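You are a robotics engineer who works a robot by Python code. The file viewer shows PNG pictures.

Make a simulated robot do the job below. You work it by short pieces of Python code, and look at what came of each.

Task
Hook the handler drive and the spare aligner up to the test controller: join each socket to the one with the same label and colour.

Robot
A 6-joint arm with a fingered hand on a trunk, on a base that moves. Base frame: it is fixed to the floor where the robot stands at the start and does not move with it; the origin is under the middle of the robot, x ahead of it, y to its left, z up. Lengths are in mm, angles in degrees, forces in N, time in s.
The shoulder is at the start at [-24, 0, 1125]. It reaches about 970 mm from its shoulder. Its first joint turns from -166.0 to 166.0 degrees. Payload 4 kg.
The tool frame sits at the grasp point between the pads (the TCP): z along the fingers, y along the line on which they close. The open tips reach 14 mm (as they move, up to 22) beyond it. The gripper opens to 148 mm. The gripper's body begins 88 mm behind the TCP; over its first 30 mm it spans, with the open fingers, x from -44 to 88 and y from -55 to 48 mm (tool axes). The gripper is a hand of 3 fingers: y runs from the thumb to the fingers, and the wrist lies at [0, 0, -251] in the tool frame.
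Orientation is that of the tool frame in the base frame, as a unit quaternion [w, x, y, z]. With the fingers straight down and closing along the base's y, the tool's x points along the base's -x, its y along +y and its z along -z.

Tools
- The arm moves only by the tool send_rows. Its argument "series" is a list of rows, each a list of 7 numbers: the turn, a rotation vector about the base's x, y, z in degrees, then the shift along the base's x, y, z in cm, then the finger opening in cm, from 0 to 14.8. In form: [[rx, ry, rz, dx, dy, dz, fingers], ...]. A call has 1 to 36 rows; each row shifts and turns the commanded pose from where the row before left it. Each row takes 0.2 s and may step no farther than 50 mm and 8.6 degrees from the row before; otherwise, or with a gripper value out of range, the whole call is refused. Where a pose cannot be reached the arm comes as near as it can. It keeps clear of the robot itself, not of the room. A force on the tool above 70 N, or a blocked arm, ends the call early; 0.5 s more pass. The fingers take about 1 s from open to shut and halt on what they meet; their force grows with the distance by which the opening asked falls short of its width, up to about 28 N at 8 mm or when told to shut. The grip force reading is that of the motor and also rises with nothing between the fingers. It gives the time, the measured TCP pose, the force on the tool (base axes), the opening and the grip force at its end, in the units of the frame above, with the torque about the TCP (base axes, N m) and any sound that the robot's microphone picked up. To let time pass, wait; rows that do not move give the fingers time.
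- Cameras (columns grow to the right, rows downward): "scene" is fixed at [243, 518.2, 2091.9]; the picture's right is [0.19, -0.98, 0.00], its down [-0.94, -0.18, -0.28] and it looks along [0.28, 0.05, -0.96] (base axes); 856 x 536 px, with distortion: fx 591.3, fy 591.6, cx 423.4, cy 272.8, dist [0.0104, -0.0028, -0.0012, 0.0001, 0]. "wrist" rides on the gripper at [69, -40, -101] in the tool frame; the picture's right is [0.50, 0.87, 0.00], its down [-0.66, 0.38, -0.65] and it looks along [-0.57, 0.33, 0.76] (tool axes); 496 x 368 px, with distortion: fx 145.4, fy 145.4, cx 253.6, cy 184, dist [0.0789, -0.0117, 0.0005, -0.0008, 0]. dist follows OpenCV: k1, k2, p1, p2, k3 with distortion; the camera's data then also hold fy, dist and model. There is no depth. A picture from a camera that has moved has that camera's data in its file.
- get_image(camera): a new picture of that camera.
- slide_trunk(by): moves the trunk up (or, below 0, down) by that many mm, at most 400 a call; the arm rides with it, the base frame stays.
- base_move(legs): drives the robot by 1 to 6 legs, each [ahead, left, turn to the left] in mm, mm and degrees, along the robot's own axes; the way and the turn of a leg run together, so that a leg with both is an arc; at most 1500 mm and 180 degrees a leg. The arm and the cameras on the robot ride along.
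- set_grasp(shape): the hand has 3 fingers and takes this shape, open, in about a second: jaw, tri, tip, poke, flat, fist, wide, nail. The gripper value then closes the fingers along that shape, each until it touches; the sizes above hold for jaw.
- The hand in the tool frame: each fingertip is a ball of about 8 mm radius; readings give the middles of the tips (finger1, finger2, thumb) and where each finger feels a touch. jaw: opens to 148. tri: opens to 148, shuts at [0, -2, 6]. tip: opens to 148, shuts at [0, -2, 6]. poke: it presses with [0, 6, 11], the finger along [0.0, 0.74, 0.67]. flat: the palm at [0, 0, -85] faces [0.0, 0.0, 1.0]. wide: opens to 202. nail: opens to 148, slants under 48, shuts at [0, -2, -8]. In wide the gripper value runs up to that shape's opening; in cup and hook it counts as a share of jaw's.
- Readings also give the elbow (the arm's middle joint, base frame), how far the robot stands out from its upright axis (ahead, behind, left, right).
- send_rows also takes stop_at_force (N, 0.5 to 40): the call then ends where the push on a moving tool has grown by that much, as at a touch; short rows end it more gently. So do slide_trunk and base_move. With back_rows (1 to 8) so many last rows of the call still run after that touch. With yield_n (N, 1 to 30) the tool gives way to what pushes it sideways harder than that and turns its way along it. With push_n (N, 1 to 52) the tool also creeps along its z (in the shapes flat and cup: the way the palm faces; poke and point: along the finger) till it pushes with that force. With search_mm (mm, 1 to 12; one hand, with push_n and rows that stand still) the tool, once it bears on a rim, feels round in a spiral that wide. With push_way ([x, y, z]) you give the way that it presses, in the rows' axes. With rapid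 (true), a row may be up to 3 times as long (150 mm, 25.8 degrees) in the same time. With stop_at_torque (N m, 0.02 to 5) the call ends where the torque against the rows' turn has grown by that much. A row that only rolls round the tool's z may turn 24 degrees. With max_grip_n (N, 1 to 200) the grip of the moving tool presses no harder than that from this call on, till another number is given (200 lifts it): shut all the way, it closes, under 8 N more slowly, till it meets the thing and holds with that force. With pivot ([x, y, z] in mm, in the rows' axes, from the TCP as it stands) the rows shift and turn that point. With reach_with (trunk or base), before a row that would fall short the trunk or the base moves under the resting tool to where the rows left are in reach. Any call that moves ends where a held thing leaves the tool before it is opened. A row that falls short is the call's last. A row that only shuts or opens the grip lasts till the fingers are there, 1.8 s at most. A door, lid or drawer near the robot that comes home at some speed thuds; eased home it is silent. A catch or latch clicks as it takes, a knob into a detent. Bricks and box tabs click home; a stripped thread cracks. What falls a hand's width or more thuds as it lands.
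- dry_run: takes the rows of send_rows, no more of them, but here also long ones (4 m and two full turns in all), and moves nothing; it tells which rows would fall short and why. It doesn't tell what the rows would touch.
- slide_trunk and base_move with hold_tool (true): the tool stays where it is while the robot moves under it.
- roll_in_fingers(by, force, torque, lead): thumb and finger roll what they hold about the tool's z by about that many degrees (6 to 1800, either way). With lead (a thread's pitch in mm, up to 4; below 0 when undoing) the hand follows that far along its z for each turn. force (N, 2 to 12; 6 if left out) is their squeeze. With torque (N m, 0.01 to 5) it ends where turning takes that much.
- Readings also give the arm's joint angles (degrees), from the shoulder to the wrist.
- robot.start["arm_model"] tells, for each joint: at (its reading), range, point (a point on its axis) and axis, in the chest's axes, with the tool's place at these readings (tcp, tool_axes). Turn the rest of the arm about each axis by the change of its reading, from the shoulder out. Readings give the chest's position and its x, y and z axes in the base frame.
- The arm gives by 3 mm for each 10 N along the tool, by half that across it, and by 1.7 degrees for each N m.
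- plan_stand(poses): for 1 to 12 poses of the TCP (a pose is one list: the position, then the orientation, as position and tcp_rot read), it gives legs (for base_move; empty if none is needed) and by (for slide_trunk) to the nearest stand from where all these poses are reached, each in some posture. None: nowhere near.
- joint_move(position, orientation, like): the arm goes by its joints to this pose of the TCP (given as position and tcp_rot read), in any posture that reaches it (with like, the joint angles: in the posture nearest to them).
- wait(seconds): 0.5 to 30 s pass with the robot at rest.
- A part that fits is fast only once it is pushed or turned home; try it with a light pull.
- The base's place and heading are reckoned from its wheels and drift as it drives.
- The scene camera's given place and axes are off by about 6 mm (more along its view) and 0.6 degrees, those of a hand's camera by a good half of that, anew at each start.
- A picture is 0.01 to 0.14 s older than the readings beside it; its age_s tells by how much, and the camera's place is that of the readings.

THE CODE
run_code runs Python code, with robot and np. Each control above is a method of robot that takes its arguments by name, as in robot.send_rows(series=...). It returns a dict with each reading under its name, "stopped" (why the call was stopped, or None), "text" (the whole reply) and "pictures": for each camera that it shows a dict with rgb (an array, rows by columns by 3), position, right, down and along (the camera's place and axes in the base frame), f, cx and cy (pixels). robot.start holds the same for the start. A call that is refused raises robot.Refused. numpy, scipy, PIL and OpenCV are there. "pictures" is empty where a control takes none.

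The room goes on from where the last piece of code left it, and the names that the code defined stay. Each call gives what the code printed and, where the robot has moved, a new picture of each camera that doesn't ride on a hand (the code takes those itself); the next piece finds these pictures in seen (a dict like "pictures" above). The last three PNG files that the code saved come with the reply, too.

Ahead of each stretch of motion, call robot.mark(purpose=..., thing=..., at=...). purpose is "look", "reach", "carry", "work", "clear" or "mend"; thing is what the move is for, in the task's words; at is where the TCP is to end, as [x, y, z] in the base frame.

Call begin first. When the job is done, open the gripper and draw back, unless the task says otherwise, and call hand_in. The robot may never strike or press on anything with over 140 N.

Request:
begin()

```text
The code runs in /workdir/runs/start0.
time: 0.0
position: [320.8, 126.8, 1271.5]
tcp_rot: [0.001, 0.0, 1.0, 0.0]
contact_force: [0.3, -0.5, 0.8]
torque: [0.01, -0.02, 0.0]
finger_gap: 148.0
grasp_force: 0.0
shape: jaw
fingertips: [[70.8, 41.2, 5.2], [-71.6, 41.1, 6.1], [-0.1, -82.6, 6.2]]
joint angles: [-23.6, -9.6, 0.0, 95.5, -3.0, 87.2, -66.4]
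elbow: [3.4, -8.5, 1502.9]
trunk travel left (down, up): [-275.0, 42.0]
robot x, y, heading: [-4.3, 1.9, -0.1]
stands out: [404.0, 278.0, 394.0, 260.0]
chest position: [-53.0, 0.0, 1129.9]
chest axes: [[0.9912, 0.0, -0.1322], [0.0, 1.0, 0.0], [0.1322, 0.0, 0.9912]]
at 0 s; pictures: scene
```

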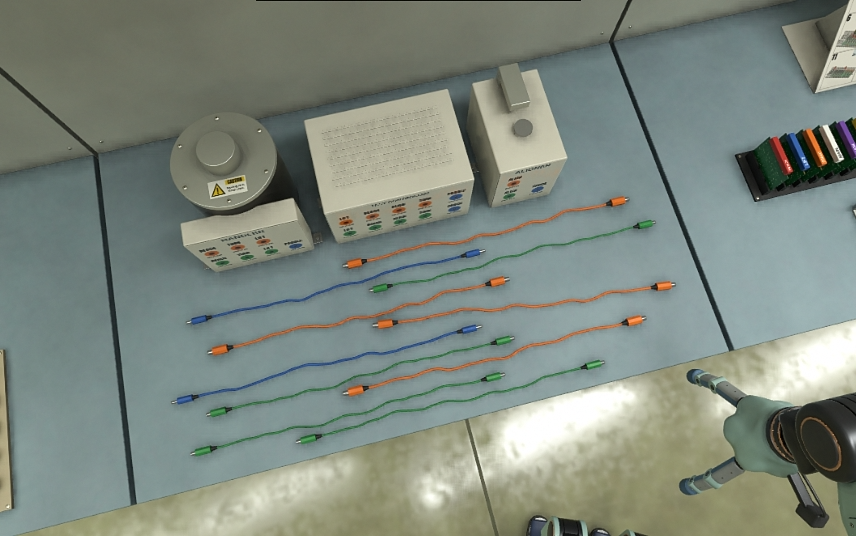

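```python
import cv2, json
from PIL import Image
print({k:(v if k!='pictures' else list(v)) for k,v in robot.start.items()})
p=robot.start['pictures']['scene']
print({k:v for k,v in p.items() if k!='rgb'})
im=p['rgb']
def crop(im,x0,y0,x1,y1,s,name):
    c=cv2.resize(im[y0:y1,x0:x1],None,fx=s,fy=s,interpolation=cv2.INTER_CUBIC)
    Image.fromarray(c).save(name)
crop(im,170,150,580,290,4,'a.png')
w=robot.get_image(camera='wrist')
print(w.keys())
pw=w['pictures']['wrist']
print({k:v for k,v in pw.items() if k!='rgb'})
crop(pw['rgb'],0,0,496,368,2,'w.png')
crop(im,150,170,700,480,2.6,'b.png')
```

```text
{'stopped': None, 'text': 'time: 0.0\nposition: [320.8, 126.8, 1271.5]\ntcp_rot: [0.001, 0.0, 1.0, 0.0]\ncontact_force: [0.3, -0.5, 0.8]\ntorque: [0.01, -0.02, 0.0]\nfinger_gap: 148.0\ngrasp_force: 0.0\nshape: jaw\nfingertips: [[70.8, 41.2, 5.2], [-71.6, 41.1, 6.1], [-0.1, -82.6, 6.2]]\njoint angles: [-23.6, -9.6, 0.0, 95.5, -3.0, 87.2, -66.4]\nelbow: [3.4, -8.5, 1502.9]\ntrunk travel left (down, up): [-275.0, 42.0]\nrobot x, y, heading: [-4.3, 1.9, -0.1]\nstands out: [404.0, 278.0, 394.0, 260.0]\nchest position: [-53.0, 0.0, 1129.9]\nchest axes: [[0.9912, 0.0, -0.1322], [0.0, 1.0, 0.0], [0.1322, 0.0, 0.9912]]', 'time': 0.0, 'position': [320.8, 126.8, 1271.5], 'tcp_rot': [0.001, 0.0, 1.0, 0.0], 'contact_force': [0.3, -0.5, 0.8], 'torque': [0.01, -0.02, 0.0], 'finger_gap': 148.0, 'grasp_force': 0.0, 'shape': 'jaw', 'fingertips': [[70.8, 41.2, 5.2], [-71.6, 41.1, 6.1], [-0.1, -82.6, 6.2]], 'joint angles': [-23.6, -9.6, 0.0, 95.5, -3.0, 87.2, -66.4], 'elbow': [3.4, -8.5, 1502.9], 'trunk travel left (down, up)': [-275.0, 42.0], 'robot x, y, heading': [-4.3, 1.9, -0.1], 'stands out': [404.0, 278.0, 394.0, 260.0], 'chest position': [-53.0, 0.0, 1129.9], 'chest axes': [[0.9912, 0.0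, -0.1322], [0.0, 1.0, 0.0], [0.1322, 0.0, 0.9912]], 'pictures': ['scene', 'wrist'], 'arm_model': {'at': [-23.6, -9.62, 0.0, 95.46, -3.04, 87.18, -66.43], 'range': [[-164.0, 164.0], [-84.0, 118.0], [0.0, 0.0], [2.0, 147.0], [-164.0, 164.0], [-115.0, 115.0], [-172.0, 172.0]], 'point': [[30.0, 0.0, -167.5], [30.0, 0.0, 0.0], [12.8, -7.5, 110.7], [7.0, -10.0, 375.5], [105.6, 33.0, 421.4], [320.4, 126.8, 438.5], [329.6, 126.8, 369.1]], 'axis': [[0.0, 0.0, -1.0], [-0.4003, 0.9164, 0.0], [0.0, 0.0, 0.0], [-0.4003, 0.9164, 0.0], [0.914, 0.3993, 0.0725], [-0.3962, 0.9166, -0.0529], [0.1324, 0.0, -0.9912]], 'slides': [False, False, False, False, False, False, False], 'tcp': [353.6, 126.8, 190.0], 'tool_axes': [[-0.9912, 0.0002, -0.1324], [0.0002, 1.0, 0.0], [0.1324, 0.0, -0.9912]]}}
{'position': array([ 243. ,  518.2, 2091.9]), 'right': array([ 0.1896, -0.9819,  0.    ]), 'down': array([-0.942 , -0.1819, -0.2821]), 'along': array([ 0.2769,  0.0535, -0.9594]), 'f': 591.3, 'cx': 423.4, 'cy': 272.8, 'fy': 591.6, 'dist': array([ 0.0104, -0.0028, -0.0012,  0.0001,  0.    ]), 'model': 'radial', 'age_s': 0.082}
dict_keys(['stopped', 'text', 'taken', 'pictures'])
{'position': array([ 252.4,   87.9, 1371.4]), 'right': array([-4.991e-01,  8.666e-01,  4.000e-04]), 'down': array([0.6551, 0.3769, 0.6548]), 'along': array([ 0.5672,  0.327 , -0.7558]), 'f': 145.4, 'cx': 253.6, 'cy': 184.0, 'fy': 145.4, 'dist': array([ 0.0789, -0.0117,  0.0005, -0.0008,  0.    ]), 'model': 'radial', 'age_s': 0.027}
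at 0 s; pictures: a.png, w.png, b.png
```

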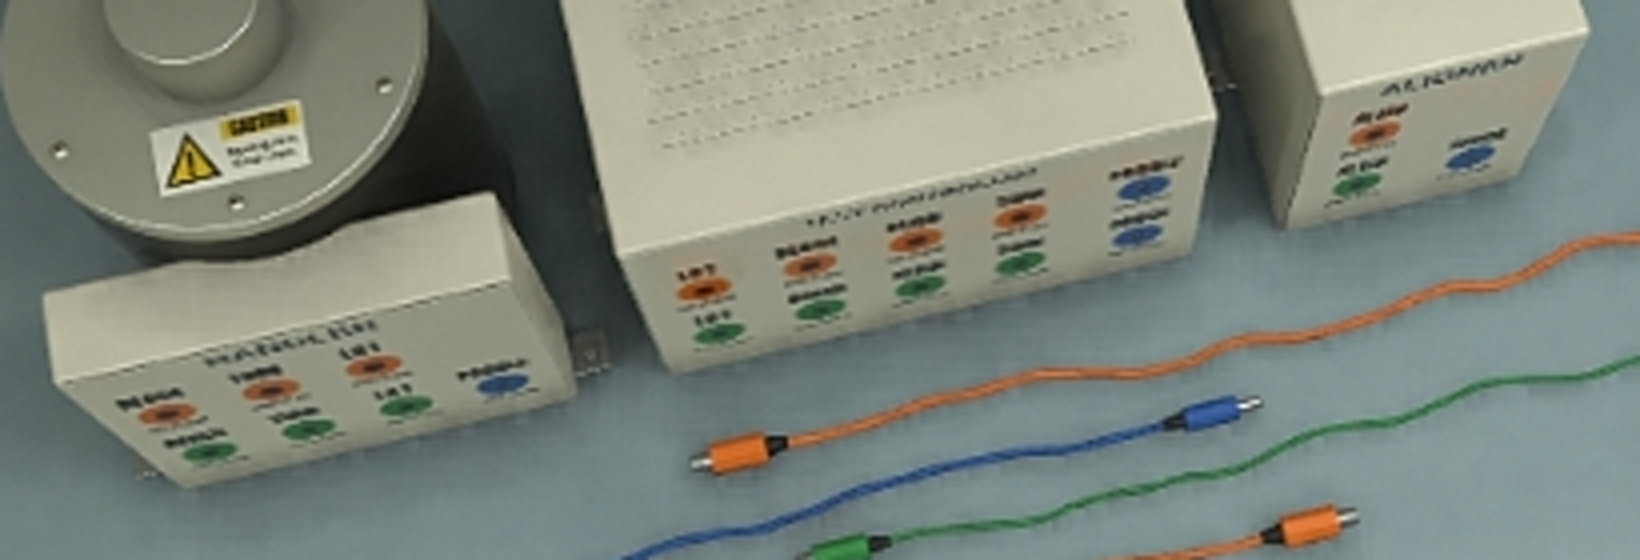

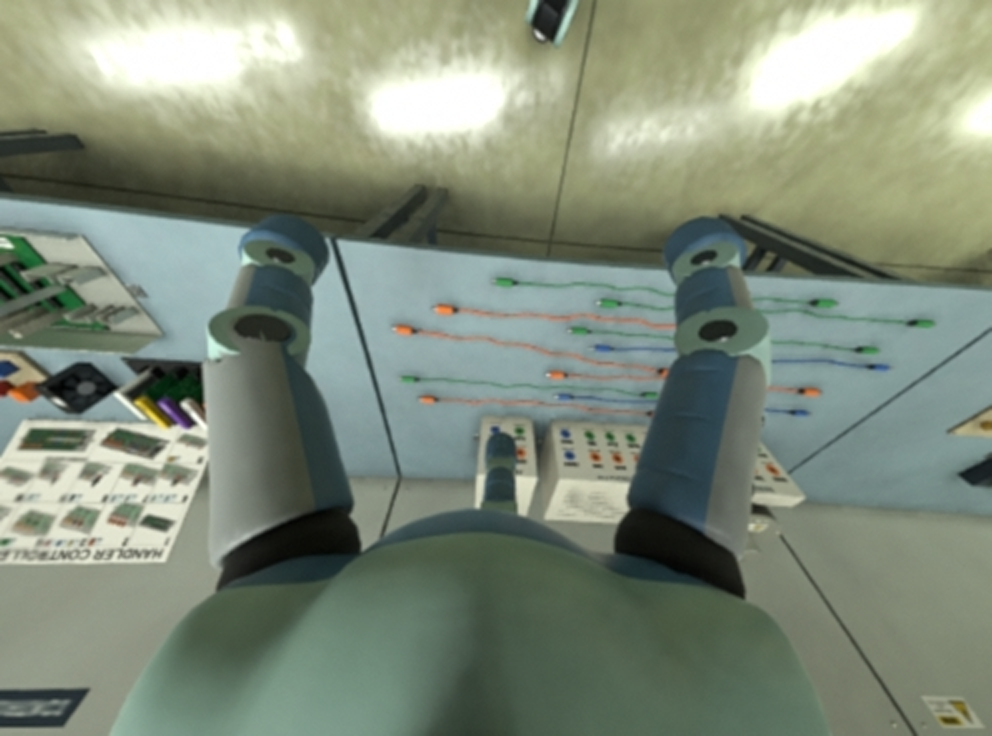

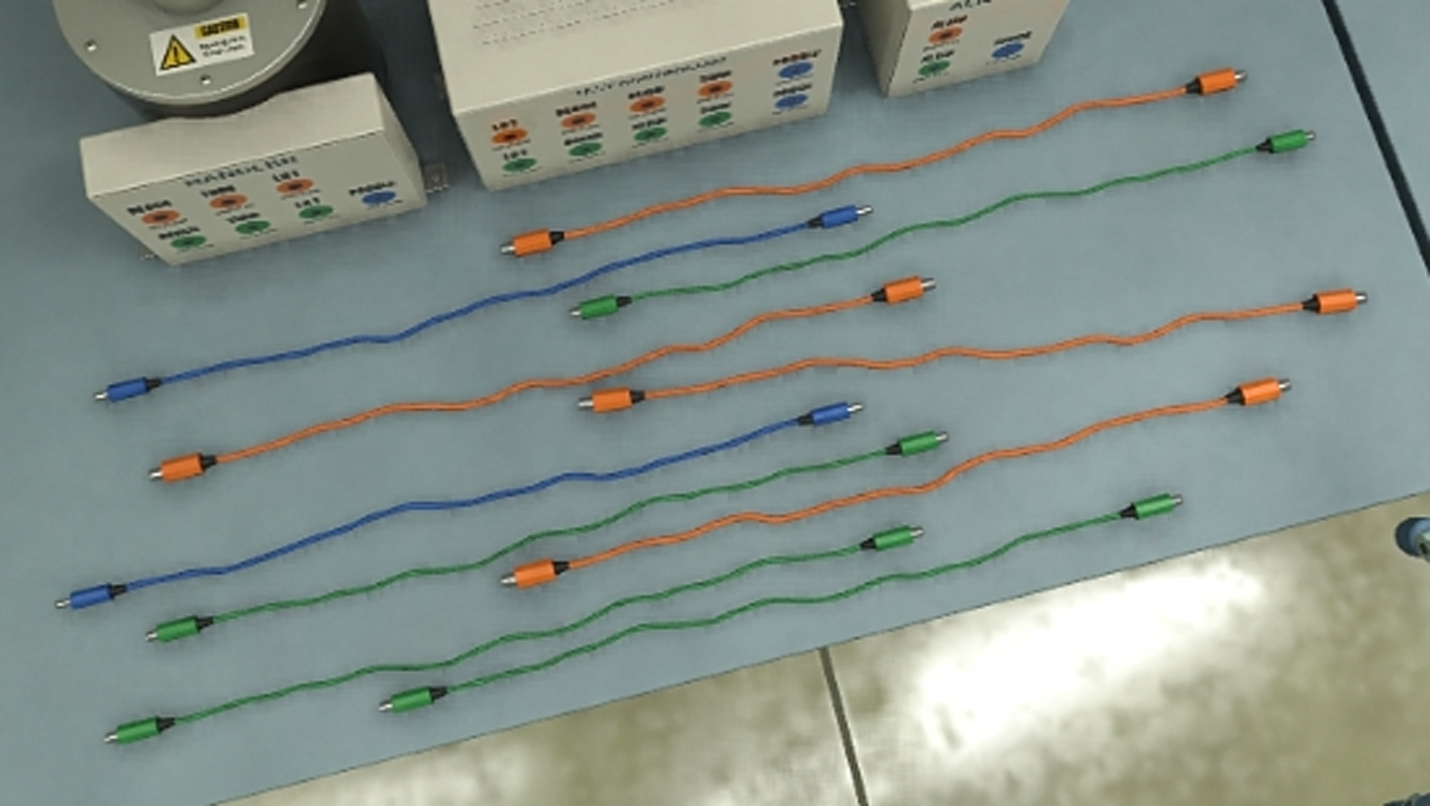

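```python
from scipy.spatial.transform import Rotation as Rot
def K(p): return np.array([[p['f'],0,p['cx']],[0,p['fy'],p['cy']],[0,0,1.]])
def Rc(p): return np.array([p['right'],p['down'],p['along']],float)
def ray(p,u,v):
    q=cv2.undistortPointsIter(np.array([[[u,v]]],float),K(p),np.array(p['dist'],float),None,None,(cv2.TERM_CRITERIA_COUNT|cv2.TERM_CRITERIA_EPS,100,1e-9))[0,0]
    d=Rc(p).T@np.array([q[0],q[1],1]); return np.array(p['position'],float),d/np.linalg.norm(d)
def proj(p,P):
    P=np.atleast_2d(np.array(P,float)); Q=(P-np.array(p['position']))@Rc(p).T
    return cv2.projectPoints(Q,np.zeros(3),np.zeros(3),K(p),np.array(p['dist'],float))[0].reshape(-1,2)
def onz(p,u,v,z):
    o,d=ray(p,u,v); return o+d*(z-o[2])/d[2]
def onplane(p,u,v,P0,n):
    o,d=ray(p,u,v); return o+d*np.dot(np.array(P0)-o,n)/np.dot(d,n)
def tri(rays):
    A=np.zeros((3,3));b=np.zeros(3)
    for o,d in rays:
        M=np.eye(3)-np.outer(d,d);A+=M;b+=M@o
    P=np.linalg.solve(A,b)
    return P,[round(float(np.linalg.norm(np.cross(P-o,d))),1) for o,d in rays]
np.set_printoptions(precision=1,suppress=True,linewidth=160)
S0=p;W0=pw
pairs=[((618,202),(428/2,400/2)),((645,224.5),(410/2,379/2)),((663.5,286),(404/2,329.5/2)),((634,321),(444/2,310/2)),((594,364.5),(505/2,282/2)),((494,377),(608/2,303/2)),((503,341),(578/2,330/2)),((498,282),(557/2,375/2)),((203,451),(921/2,323/2)),((308,439),(823/2,302/2)),((184,399.5),(878/2,367/2)),((220,350),(810/2,391/2))]
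for a,b in pairs:
    print(tri([ray(S0,*a),ray(W0,b[0]-.25,b[1]-.25)]))
crop(im,320,180,480,250,10,'a.png')
crop(im,170,200,330,280,10,'b.png')
crop(im,470,140,580,215,10,'c.png')
```

```text
(array([849.3, 187.3, 844.9]), [2.8, 2.8])
(array([807.6, 122.3, 838.5]), [4.9, 4.9])
(array([673.7,  67.2, 834.2]), [3.5, 3.5])
(array([581.9, 124.2, 839.3]), [2.8, 2.8])
(array([467.8, 200.8, 845.8]), [6.1, 6.1])
(array([403.3, 401. , 846.4]), [4.6, 4.6])
(array([483.9, 393.7, 840.1]), [3.8, 3.8])
(array([607.4, 426. , 849.7]), [4.7, 4.7])
(array([147.9, 952.7, 845.4]), [2.9, 2.9])
(array([209.4, 751. , 843.8]), [3.9, 3.9])
(array([ 238.9, 1021.8,  843.8]), [2.3, 2.3])
(array([349.9, 977. , 847.7]), [4.0, 4.0])
at 0 s; pictures: a.png, b.png, c.png
```

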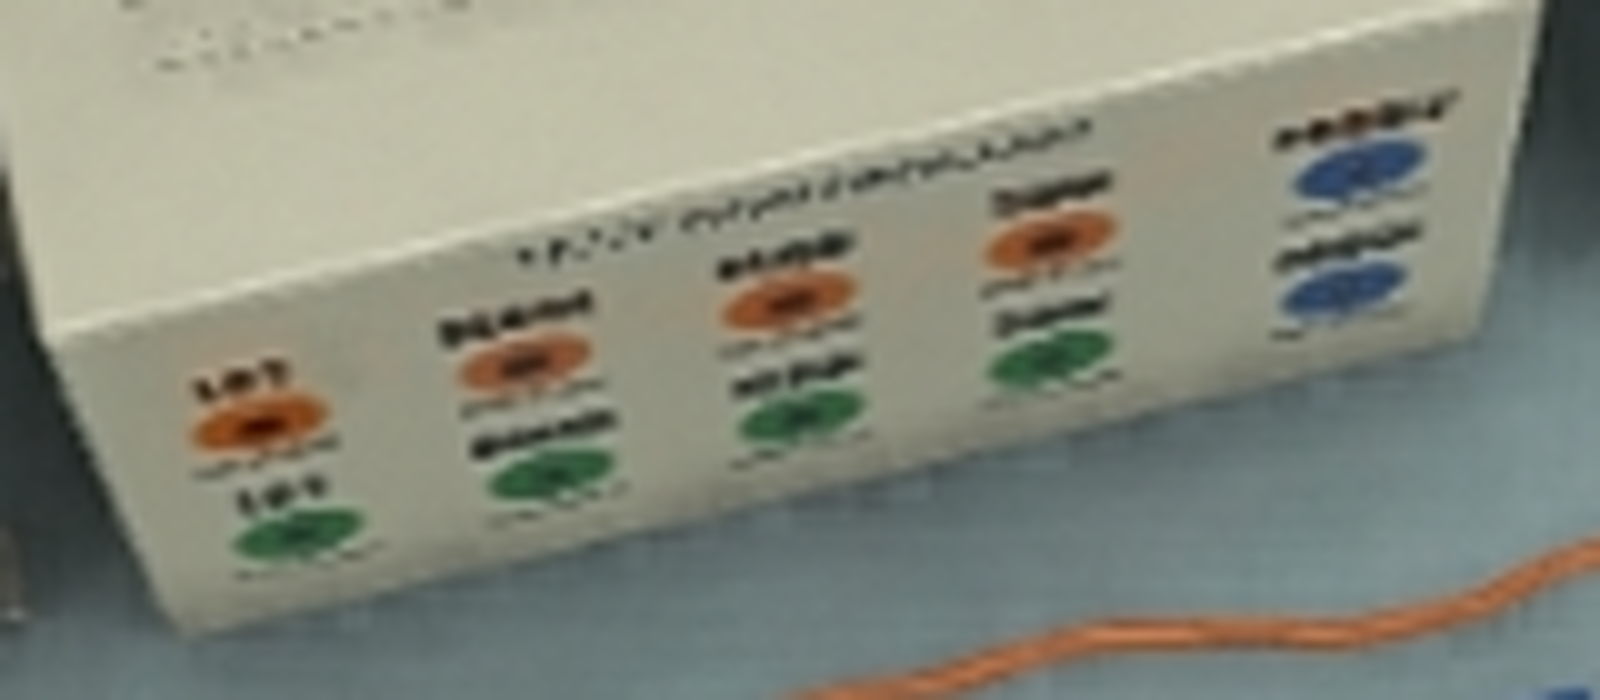

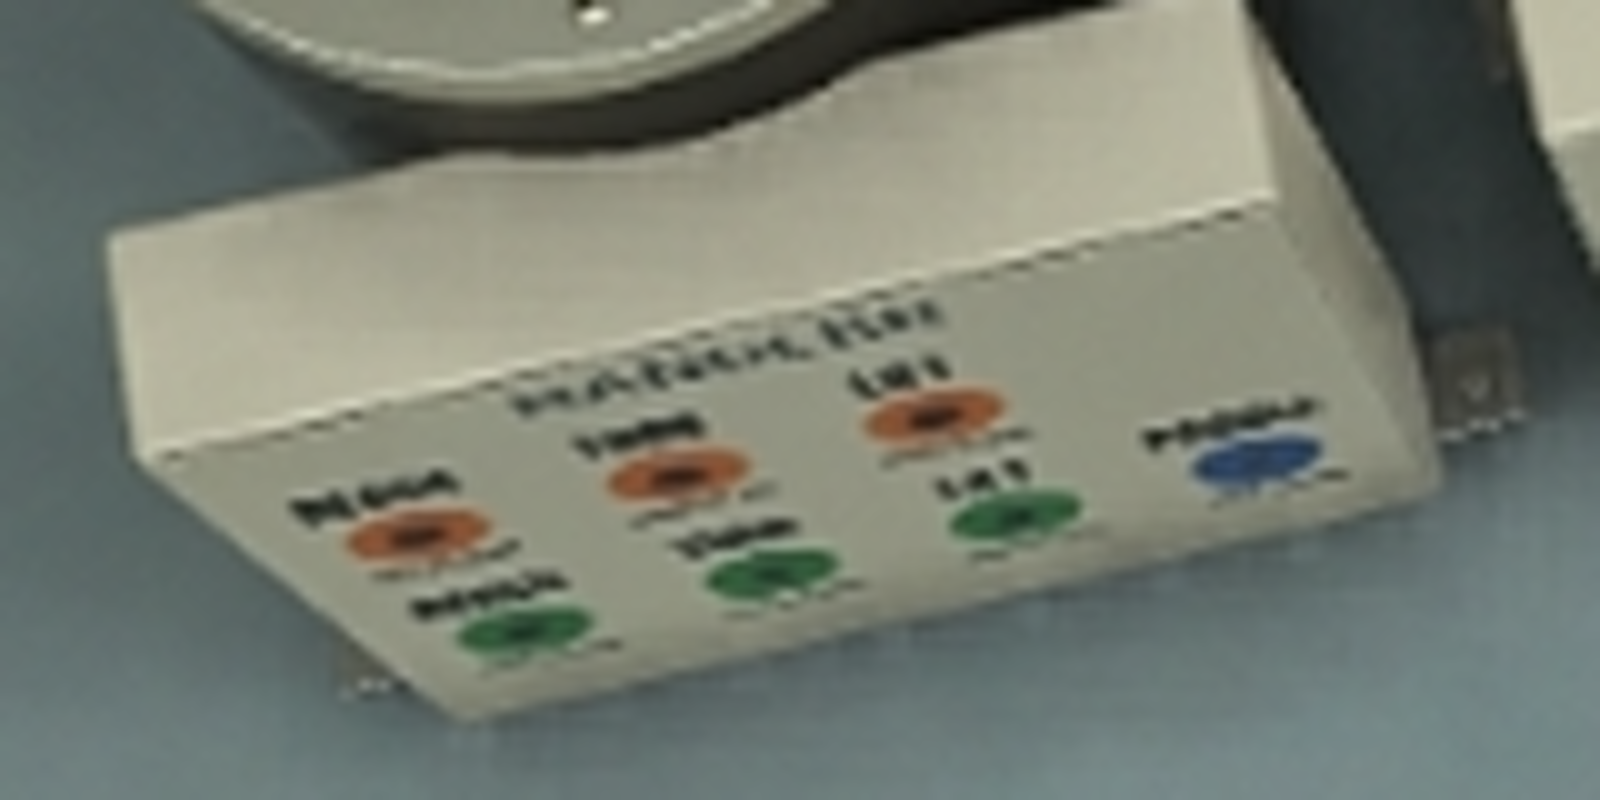

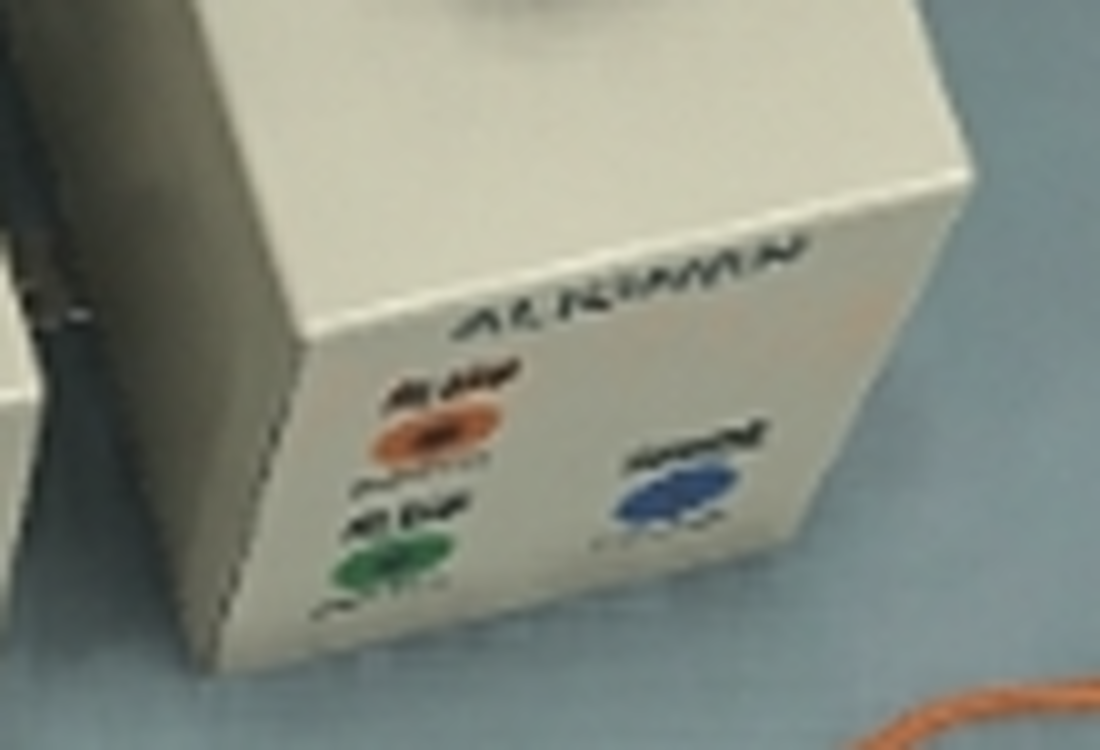

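```python
ims=[robot.get_image(camera='scene')['pictures']['scene']['rgb'].astype(float) for i in range(12)]
avg=np.mean(ims,0); S0avg=np.clip(avg,0,255).astype(np.uint8)
print(np.std(ims,0).mean())
ZT=835
for n,uv in dict(tableedgeL=(134,503),tableedgeR=(732,350),backL=(97,154),backR=(612,42),Hbl=(217,272),Hbr=(314,249),Cbl=(339,243.5),Cbr=(468,213),Abl=(491.5,207),Abr=(549.5,194)).items():
    print(n,onz(S0,*uv,ZT))
def ortho(p,img,O,ex,ey,w,h,res):
    xs,ys=np.meshgrid(np.arange(w)*res,np.arange(h)*res)
    P=np.array(O,float)+xs[...,None]*np.array(ex)+ys[...,None]*np.array(ey)
    uv=proj(p,P.reshape(-1,3)).reshape(h,w,2).astype(np.float32)
    return cv2.remap(img,uv[...,0],uv[...,1],cv2.INTER_CUBIC)
o=ortho(S0,S0avg,[1150,1250,ZT+8],[0,-1,0],[-1,0,0],1400,1200,1)
for x in range(0,1200,100): cv2.line(o,(0,1150-x),(10,1150-x),(255,255,0)); cv2.putText(o,str(x),(12,1150-x+4),0,.4,(255,255,0))
for y in range(-100,1300,100): cv2.line(o,(1250-y,0),(1250-y,10),(255,255,0)); cv2.putText(o,str(y),(1250-y-10,22),0,.4,(255,255,0))
Image.fromarray(o).save('a.png')
crop(S0avg,330,240,520,350,8,'b.png')
crop(S0avg,320,180,480,250,10,'c.png')
```

```text
0.7168599703779662
tableedgeL [  29.4 1061.6  835. ]
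tableedgeR [561.8 -89.1 835. ]
backL [ 745.  1394.9  835. ]
backR [1282.9  240.3  835. ]
Hbl [ 520.7 1037.3  835. ]
Hbr [613.8 839.6 835. ]
Cbl [637.1 787.6 835. ]
Cbr [764.7 515.3 835. ]
Abl [789.4 465.  835. ]
Abr [846.4 338.9 835. ]
at 0 s; pictures: a.png, b.png, c.png
```

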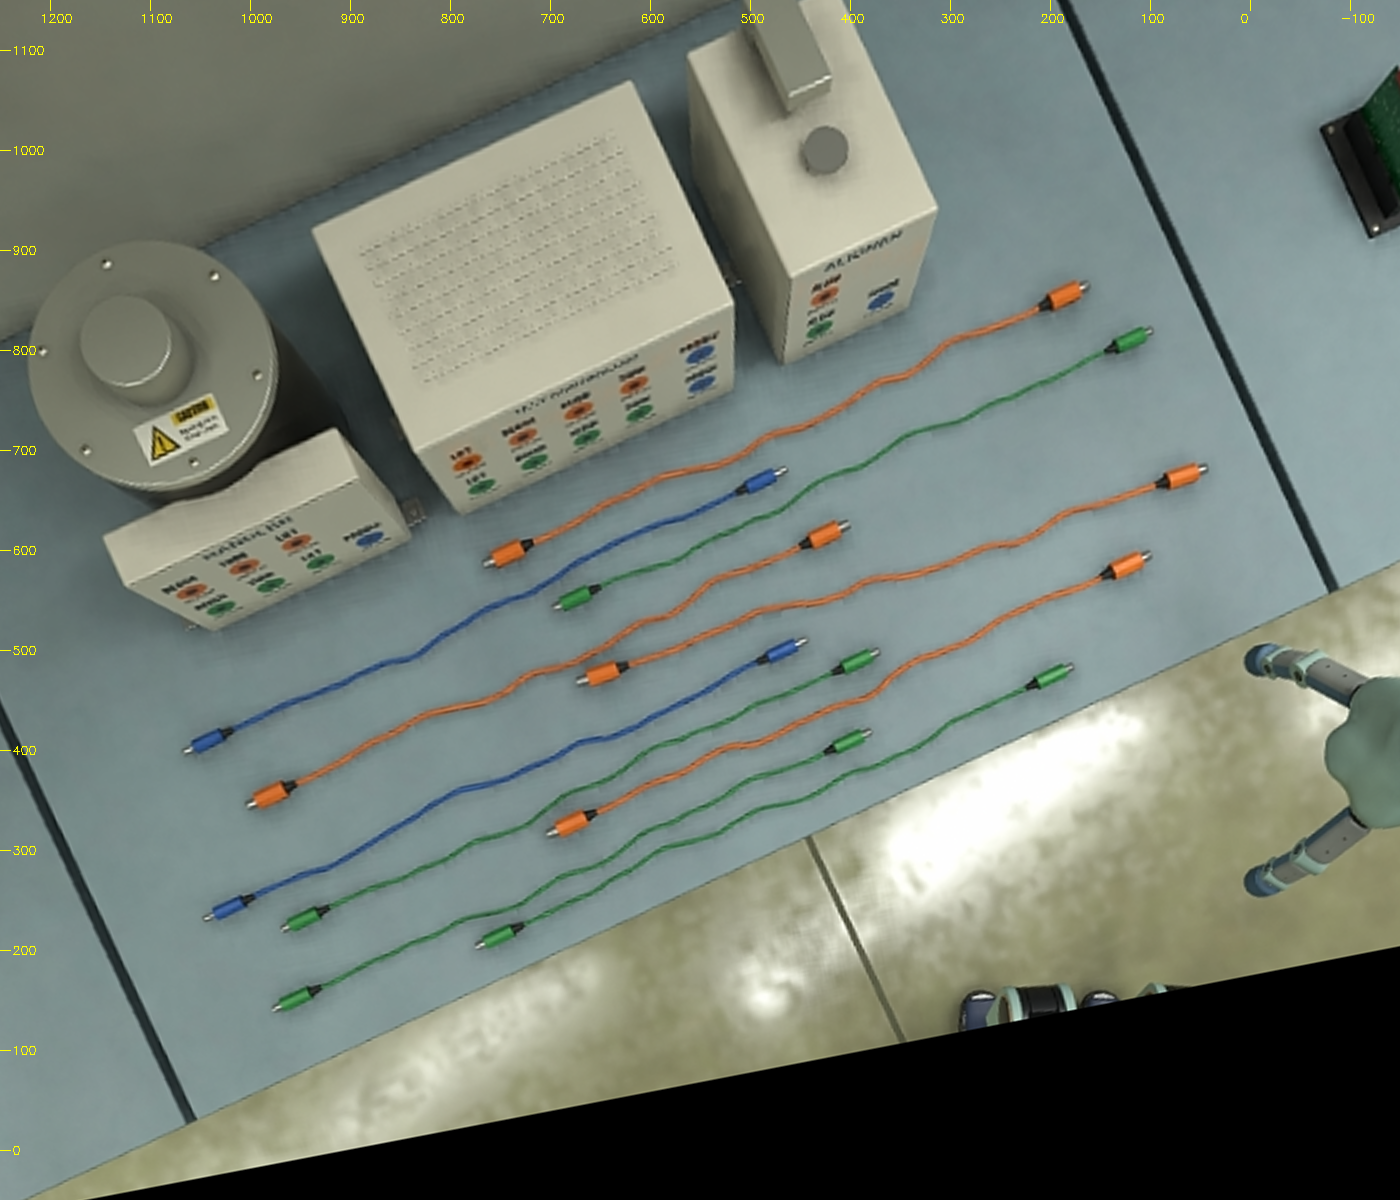

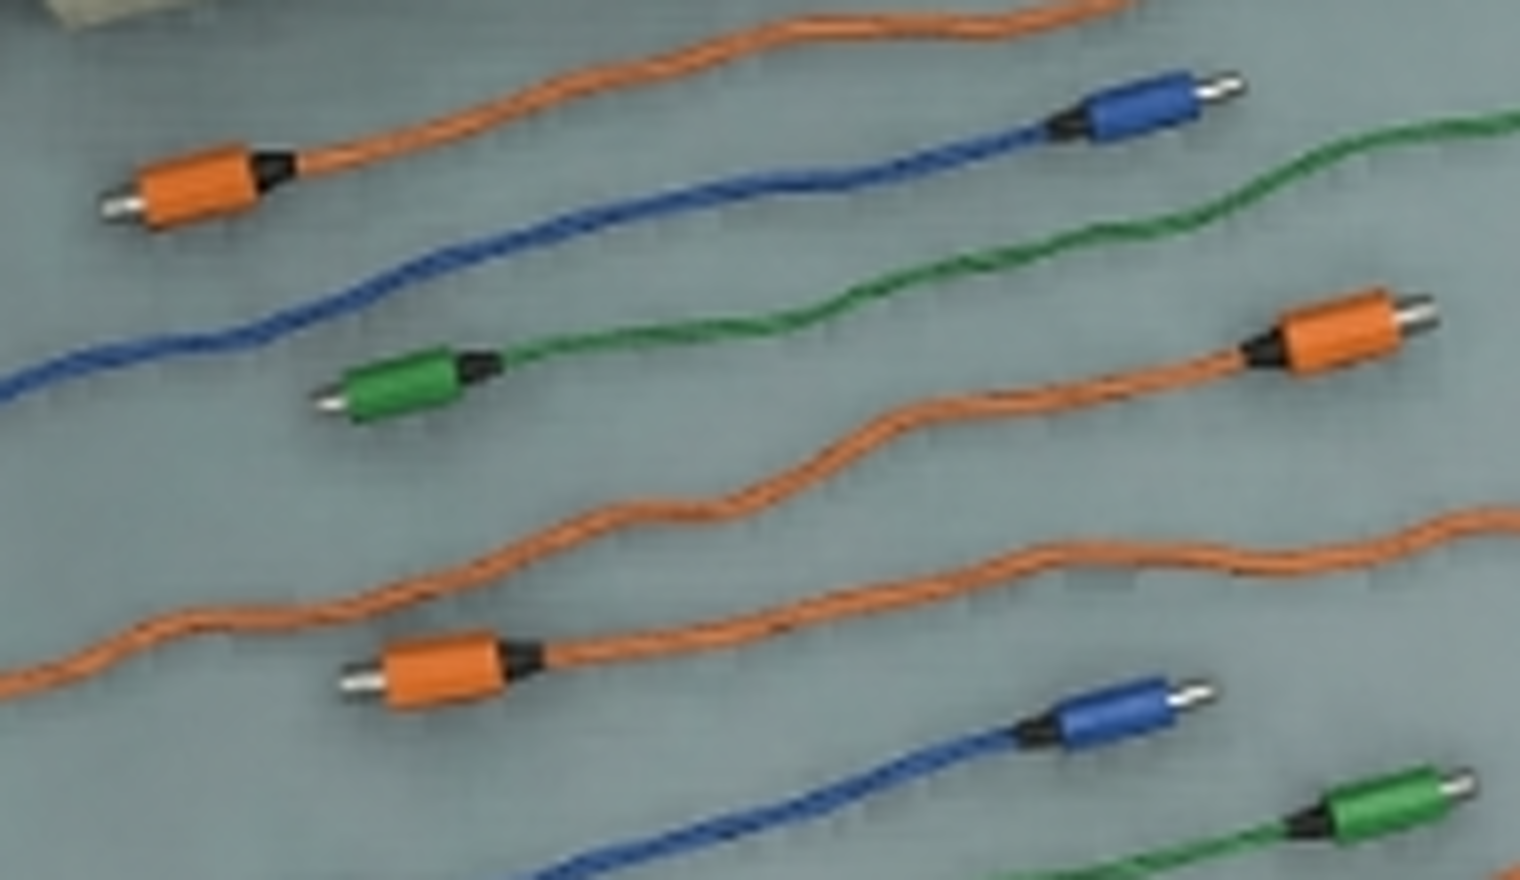

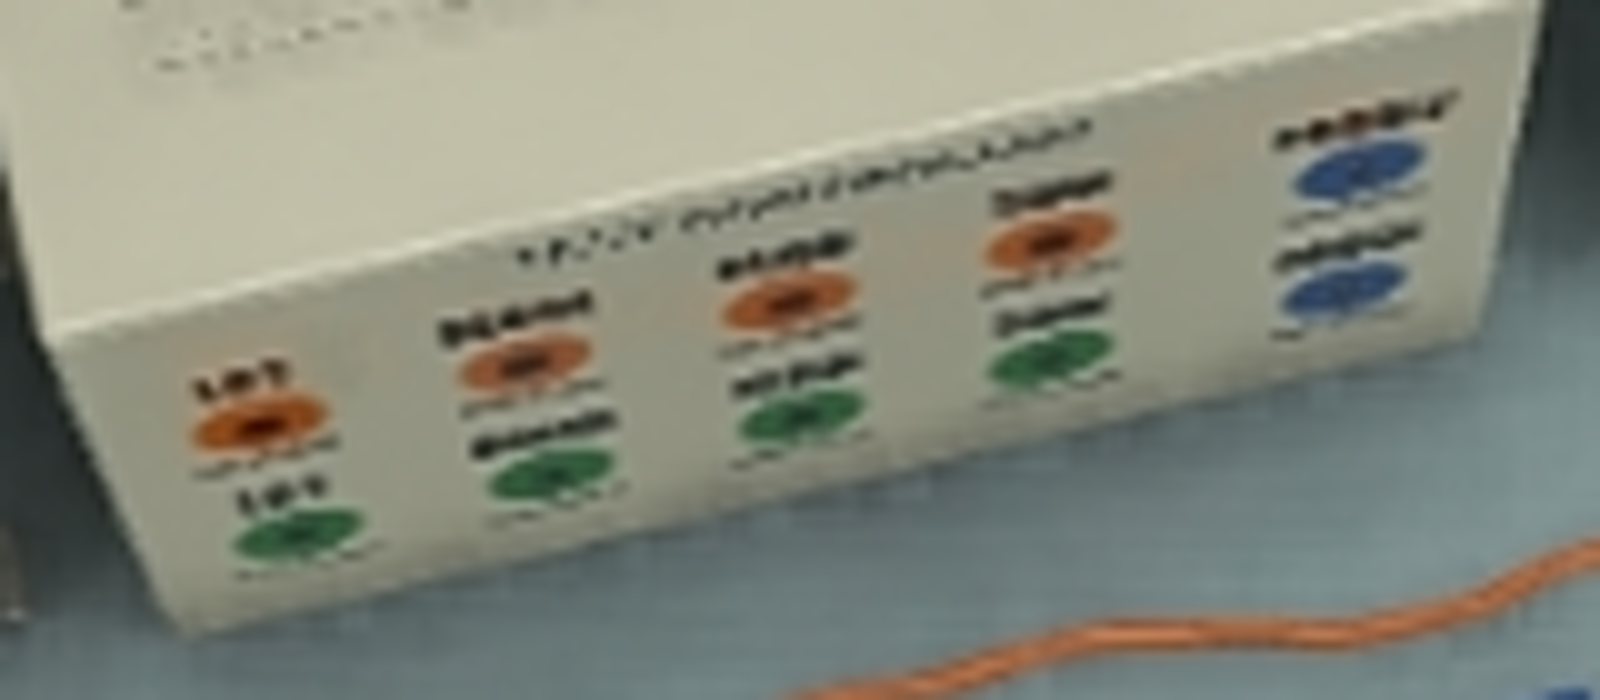

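```python
TH=np.radians(24.9)
U=np.array([np.cos(TH),np.sin(TH),0]);V=np.array([-np.sin(TH),np.cos(TH),0]);Z=np.array([0,0,1.])
B=np.array([U,V,Z]).T   # bench->base
def tb(P): return np.array(P,float)@B
def fb(P): return np.array(P,float)@B.T
for n,uv in dict(tableedgeL=(134,503),tableedgeR=(732,350),backL=(97,154),backR=(612,42),Hbl=(217,272),Hbr=(314,249),Cbl=(339,243.5),Cbr=(468,213),Abl=(491.5,207),Abr=(549.5,194)).items():
    print(n,tb(onz(S0,*uv,ZT)))
sockpx=dict(H_REACH_o=(170+41.9,200+53.5),H_TURN_o=(170+67.9,200+47.4),H_LIFT_o=(170+93.4,200+41.4),H_REACH_g=(170+52.5,200+63),H_TURN_g=(170+77.1,200+57.2),H_LIFT_g=(170+101.6,200+51.5),H_PADDLE_b=(170+125.7,200+46),
 C_LIFT_o=(346.1,222.4),C_REACH_o=(372.5,216.1),C_ALIGN_o=(399,210.1),C_TURN_o=(425.1,204.1),C_PADDLE_b=(456,197),C_LIFT_g=(349.9,233.3),C_REACH_g=(375.1,227.4),C_ALIGN_g=(400.1,221.5),C_TURN_g=(425,215.7),C_X_b=(454.4,209),
 A_ALIGN_o=(513.7,183.4),A_ALIGN_g=(509.2,196.3),A_X_b=(537.6,189.2))
sockpx={k:(v[0]-.5,v[1]-.5) for k,v in sockpx.items()}
for k,v in sockpx.items(): print(k,tb(onplane(S0,*v,fb([909,0,0]),U)))
for uv in [(183.5,245.5),(297.5,219.5),(324.5,213),(473.5,179),(500,173.5),(567,157)]: print(tb(onplane(S0,*uv,fb([909,0,0]),U)))
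crop(S0avg,660,350,856,536,6,'a.png')
crop(S0avg,500,490,680,536,6,'b.png')
```

```text
tableedgeL [473.6 950.6 835. ]
tableedgeR [ 472.  -317.4  835. ]
backL [1263.1  951.6  835. ]
backR [1264.8 -322.2  835. ]
Hbl [909.1 721.6 835. ]
Hbr [910.2 503.1 835. ]
Cbl [909.5 446.1 835. ]
Cbr [910.5 145.4 835. ]
Abl [911.7  89.4 835. ]
Abr [910.4 -48.9 835. ]
H_REACH_o [909.  694.5 949.3]
H_TURN_o [909.  641.2 950. ]
H_LIFT_o [909.  588.5 950.8]
H_REACH_g [909.  694.2 884.5]
H_TURN_g [909.  641.  885.2]
H_LIFT_g [909.  587.9 885.4]
H_PADDLE_b [909.  535.5 885. ]
C_LIFT_o [909.  416.1 950.7]
C_REACH_o [909.  360.2 951.9]
C_ALIGN_o [909.  304.  951.3]
C_TURN_o [909.  248.2 951.2]
C_PADDLE_b [909.  181.6 951. ]
C_LIFT_g [909.  416.1 885.9]
C_REACH_g [909.  360.1 886.3]
C_ALIGN_g [909.  304.2 886.9]
C_TURN_g [909.  248.3 887. ]
C_X_b [909.  181.8 886.2]
A_ALIGN_o [909.   56.3 952.3]
A_ALIGN_g [909.   56.6 886. ]
A_X_b [909.   -8.3 888.8]
[ 909.   724.8 1017. ]
[ 909.   503.  1017.2]
[ 909.   449.3 1018.7]
[ 909.   148.3 1018.1]
[ 909.    93.3 1015.3]
[ 909.   -45.4 1020.4]
at 0 s; pictures: a.png, b.png
```

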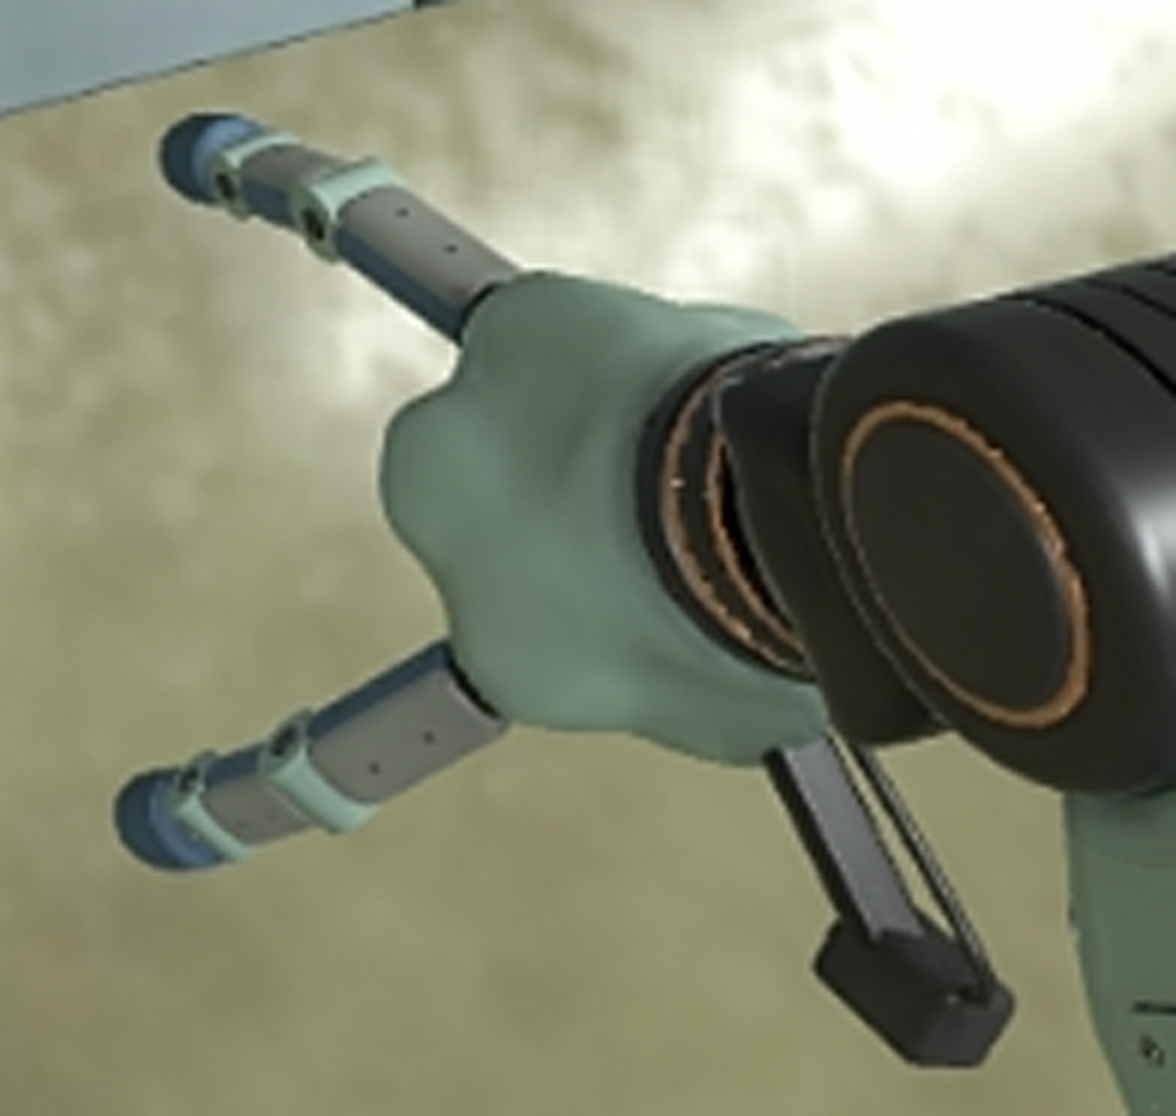

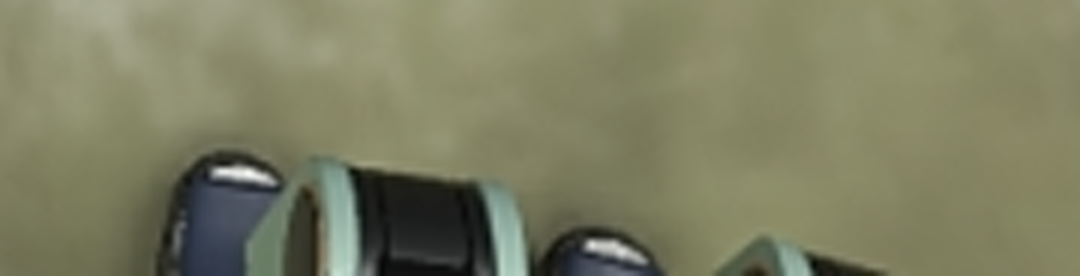

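```python
def topview(p,img,name=None,z=None,u0=960,u1=440,v0=950,v1=-320,res=0.8):
    z=ZT+8 if z is None else z
    w=int((v0-v1)/res);h=int((u0-u1)/res)
    o=ortho(p,img,fb([u0,v0,z]),-V,-U,w,h,res)
    raw=o.copy()
    for x in range(int(np.ceil(u1/50)*50),int(u0),50): r=int((u0-x)/res); cv2.line(o,(0,r),(8,r),(255,255,0)); cv2.putText(o,str(x),(10,r+4),0,.4,(255,255,0))
    for y in range(int(np.ceil(v1/50)*50),int(v0),50): c=int((v0-y)/res); cv2.line(o,(c,0),(c,8),(255,255,0)); cv2.putText(o,str(y),(c-12,20),0,.4,(255,255,0))
    if name: Image.fromarray(o).save(name)
    return raw
def colmask(img):
    h=cv2.cvtColor(img,cv2.COLOR_RGB2HSV).astype(int);H,S_,Vv=h[...,0],h[...,1],h[...,2]
    return dict(o=((H<20)|(H>170))&(S_>110)&(Vv>70),g=(H>45)&(H<85)&(S_>95)&(Vv>40),b=(H>100)&(H<125)&(S_>115)&(Vv>50))
def findplugs(p,img,umax=890):
    res=.5;raw=topview(p,img,None,res=res,u1=400,v0=1100,v1=-400)
    out=[]
    for c,m in colmask(raw).items():
        m2=cv2.morphologyEx(m.astype(np.uint8),cv2.MORPH_OPEN,cv2.getStructuringElement(cv2.MORPH_ELLIPSE,(21,21)))
        n,lab,st,ce=cv2.connectedComponentsWithStats(m2)
        for i in range(1,n):
            ys,xs=np.nonzero(lab==i);P=np.c_[960-ys*res,1100-xs*res];c0=P.mean(0)
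            if c0[0]>umax: continue
            w,e=np.linalg.eigh(np.cov((P-c0).T));a=e[:,1]
            if a[1]<0:a=-a
            s=(P-c0)@a;t=(P-c0)@np.array([-a[1],a[0]])
            out.append((c,c0,np.degrees(np.arctan2(a[1],a[0])),np.ptp(s),np.ptp(t)))
    return out
topview(S0,S0avg,'a.png')
PL=findplugs(S0,S0avg)
for c,c0,a,l,w in sorted(PL,key=lambda t:-t[1][0]): print(c,c0,round(a,1),round(l,1),round(w,1))
AM=robot.start['arm_model']
JI=[0,1,3,4,5,6]
q0=np.array(AM['at'])[JI];AX=np.array(AM['axis'])[JI];AX/=np.linalg.norm(AX,axis=1)[:,None];PT=np.array(AM['point'])[JI];RNG=np.array(AM['range'])[JI]
def fk(q,full=False):
    R=np.eye(3);t=np.zeros(3);pts=[];axs=[]
    for i in range(6):
        pts.append(R@PT[i]+t);axs.append(R@AX[i])
        Ri=Rot.from_rotvec(AX[i]*np.radians(q[i]-q0[i])).as_matrix()
        t=R@(PT[i]-Ri@PT[i])+t;R=R@Ri
    P=R@np.array(AM['tcp'])+t;Rt=R@np.array(AM['tool_axes']).T
    return (P,Rt,np.array(pts),np.array(axs)) if full else (P,Rt)
r0=robot.start
CR=np.array(r0['chest axes']).T;CP=np.array(r0['chest position'])
P,R_=fk(q0);print(CR@P+CP,np.round(CR@R_,3))
print(CR@PT[2]+CP)
```

```text
o [853.9 421.8] 90.2 32.5 19.6
o [ 853.6 -192.1] 92.9 33.0 19.8
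b [813.2 163.3] 91.3 30.6 14.5
b [810.2 773. ] 90.5 31.5 14.1
g [ 785.4 -232.5] 91.4 31.7 15.8
g [785.  378.6] 89.9 31.5 15.5
o [737.5 127.1] 91.5 32.3 18.5
o [734.9 739.4] 88.1 32.2 18.9
o [705.3 386.7] 83.4 33.5 19.0
b [650.2 216. ] 89.8 30.0 13.6
b [650.  824.4] 89.8 30.5 13.1
o [ 640.1 -223.2] 84.7 32.3 18.5
g [609.1 152.6] 90.8 30.1 14.7
g [608.2 761. ] 89.9 30.5 14.5
o [ 582.7 -135. ] 90.6 32.1 18.1
o [582.4 478. ] 90.0 32.5 17.5
g [539.9 190.6] 89.3 23.6 14.1
g [539.3 801.6] 90.2 30.5 14.5
g [510.7 590.8] 89.5 29.6 14.5
[ 322.6  126.8 1271.5] [[-1.  0.  0.]
 [ 0.  1.  0.]
 [-0. -0. -1.]]
[   3.6  -10.  1501.2]
at 0 s; pictures: a.png
```

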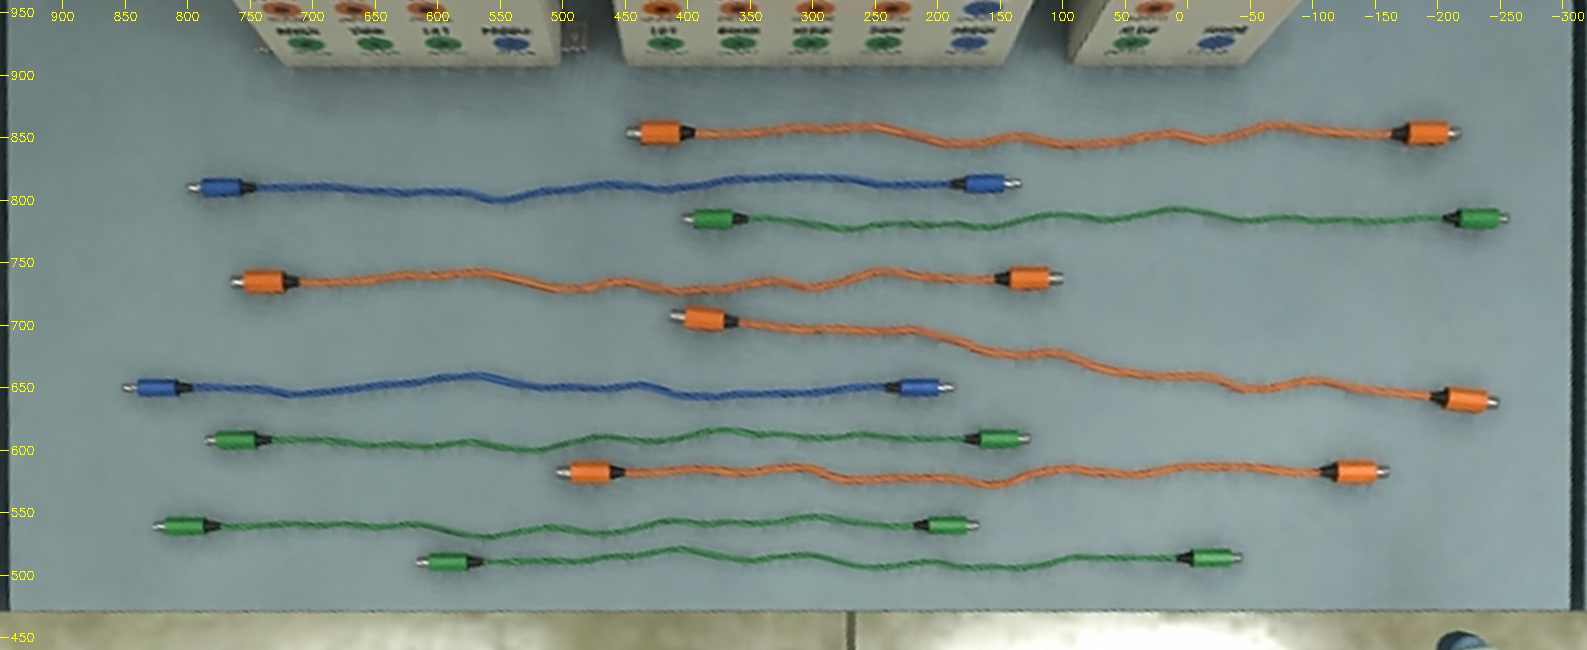

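```python
from scipy.optimize import least_squares
def toolR(yaw,th,top='T'):
    """bench-frame tool axes; yaw: plug direction from +u (deg), th: tilt from vertical"""
    d=np.array([np.cos(np.radians(yaw)),np.sin(np.radians(yaw)),0]);t=np.radians(th)
    z=d*np.sin(t)-Z*np.cos(t);y=-(d*np.cos(t)+Z*np.sin(t));x=np.cross(y,z)
    R=np.array([x,y,z]).T
    if top=='F': R=R@Rot.from_euler('z',-120,degrees=True).as_matrix()
    return R
def ik(P,R,qs):
    def f(q):
        p,r=fk(q);return np.r_[p-P,200*Rot.from_matrix(r@R.T).as_rotvec()]
    s=least_squares(f,np.clip(qs,RNG[:,0]+.1,RNG[:,1]-.1),bounds=(RNG[:,0],RNG[:,1]),max_nfev=40)
    return s.x,np.linalg.norm(s.fun)
print(toolR(0,55,'F')@np.array([71,41,0]),toolR(0,55,'F')@np.array([69,-40,0]))
LEADS={1:('o',(854,422),(854,-192)),2:('b',(810,773),(813,163)),3:('g',(785,379),(785,-232)),4:('o',(735,739),(737,127)),5:('o',(705,387),(640,-223)),6:('b',(650,824),(650,216)),7:('g',(608,761),(609,153)),8:('o',(582,478),(583,-135)),9:('g',(539,802),(540,191)),10:('g',(511,591),(511,-21))}
def test(ub,vb,th=52,top='T',dz=0,verbose=True):
    cp=np.array([ub-49,vb,1130+dz]);res=[]
    T=[]
    for k,(c,l,r) in LEADS.items(): T+=[(f'{k}L',[*l,843],90),(f'{k}R',[*r,843],-90)]
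    for v in(694,416,182,-8): T+=[(f's{v}',[880,v,885],0),(f'S{v}',[880,v,951],0)]
    for n,P,yaw in T:
        Pc=CR.T@(np.array(P)-cp);Rc_=CR.T@toolR(yaw,th,top)
        w=Pc-251*Rc_[:,2];a=-np.degrees(np.arctan2(w[1],w[0]-30))
        best=None
        for qs in ([a,30,100,-yaw*.8,50,0],[a,30,100,0,30,-100],[a,30,100,0,30,100]):
            q,e=ik(Pc,Rc_,np.array(qs,float))
            if e<1 and q[4]>0: best=(q,e);break
            if best is None or e<best[1]:best=(q,e)
        print(n,best[0].round(0),round(best[1],1))
test(250,300)
```

```text
[47.  -0.  67.2] [22.8 69.1 32.6]
1L [ 7. 62. 68. 59. 68. 47.] 0.0
1R [ 25.  74.  41. -61.  51. -77.] 0.0
2L [-25.  64.  63.  71.  46.  62.] 0.0
2R [ -6.  56.  80. -62.  64. -40.] 0.0
3L [12. 55. 85. 60. 66. 35.] 0.0
3R [ 31.  66.  61. -72.  42. -65.] 0.0
4L [-25.  54.  87.  85.  43.  42.] 0.0
4R [ -3.  49. 100. -71.  57. -28.] 0.0
5L [ 13.  48. 104.  65.  60.  23.] 0.0
5R [  38.   52.   96. -104.   36.  -31.] 0.0
6L [-37.  53.  94. 101.  36.  33.] 0.0
6R [-15.  45. 115. -67.  58. -14.] 0.0
7L [-34.  47. 110. 111.  41.  18.] 0.0
7R [ -7.  42. 125. -79.  54.  -7.] 0.0
8L [  3.  42. 130.  86.  52.   1.] 0.0
8R [  33.   45.  117. -115.   43.  -11.] 0.0
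9L [-43.  47. 115. 126.  40.   9.] 0.0
9R [-15.  41. 135. -78.  53.   5.] 0.0
10L [-18.  41. 139. 114.  53. -11.] 0.0
10R [  23.   42.  138. -118.   52.    9.] 0.0
s694 [-41.  55.  79. -98.  35. -56.] 0.0
S694 [-41.  48.  80. -90.  35. -66.] 0.0
s416 [ -14.   41.  110. -157.   32.  -13.] 0.0
S416 [ -14.   32.  112. -150.   26.  -20.] 0.0
s182 [ 14.  41. 110. 156.  32.  13.] 0.0
S182 [ 15.  32. 112. 150.  26.  20.] 0.0
s-8 [ 34.  49.  92. 116.  32.  41.] 0.0
S-8 [ 34.  41.  94. 107.  31.  52.] 0.0
at 0 s; pictures: none, as the robot has not moved
```

```python
tgt=fb([232,290,0])[:2]-np.array([-4.3,1.9]);a=np.radians(25.0)
c,s=np.cos(-a/2),np.sin(-a/2);leg=np.array([c*tgt[0]-s*tgt[1],s*tgt[0]+c*tgt[1]])/np.sinc(a/2/np.pi)
print(leg)
robot.mark(purpose='reach',thing='green lead',at=[float(x) for x in fb([557,415,1271])])
r=robot.base_move(legs=[[float(leg[0]),float(leg[1]),25.0]])
print(r['text']);print(tb([*r['robot x, y, heading'][:2],0]))
```

```text
[169.4 332.9]
time: 3.6
position: [325.3, 600.6, 1270.1]
tcp_rot: [0.0, -0.218, 0.976, 0.0]
contact_force: [0.0, -0.6, -0.1]
torque: [0.02, 0.0, -0.02]
finger_gap: 148.0
grasp_force: 0.1
shape: jaw
fingertips: [[70.8, 41.2, 5.2], [-71.6, 41.1, 6.1], [-0.1, -82.6, 6.2]]
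joint angles: [-23.6, -9.6, 0.0, 95.5, -3.0, 87.2, -66.4]
elbow: [94.4, 344.1, 1500.3]
trunk travel left (down, up): [-275.0, 42.0]
robot x, y, heading: [88.1, 352.2, 25.4]
stands out: [404.0, 278.0, 393.0, 260.0]
chest position: [38.4, 328.5, 1130.0]
chest axes: [[0.8969, 0.422, -0.1321], [-0.4256, 0.9049, 0.0004], [0.1197, 0.0559, 0.9912]]
[228.2 282.4   0. ]
at 4 s; pictures: scene
```

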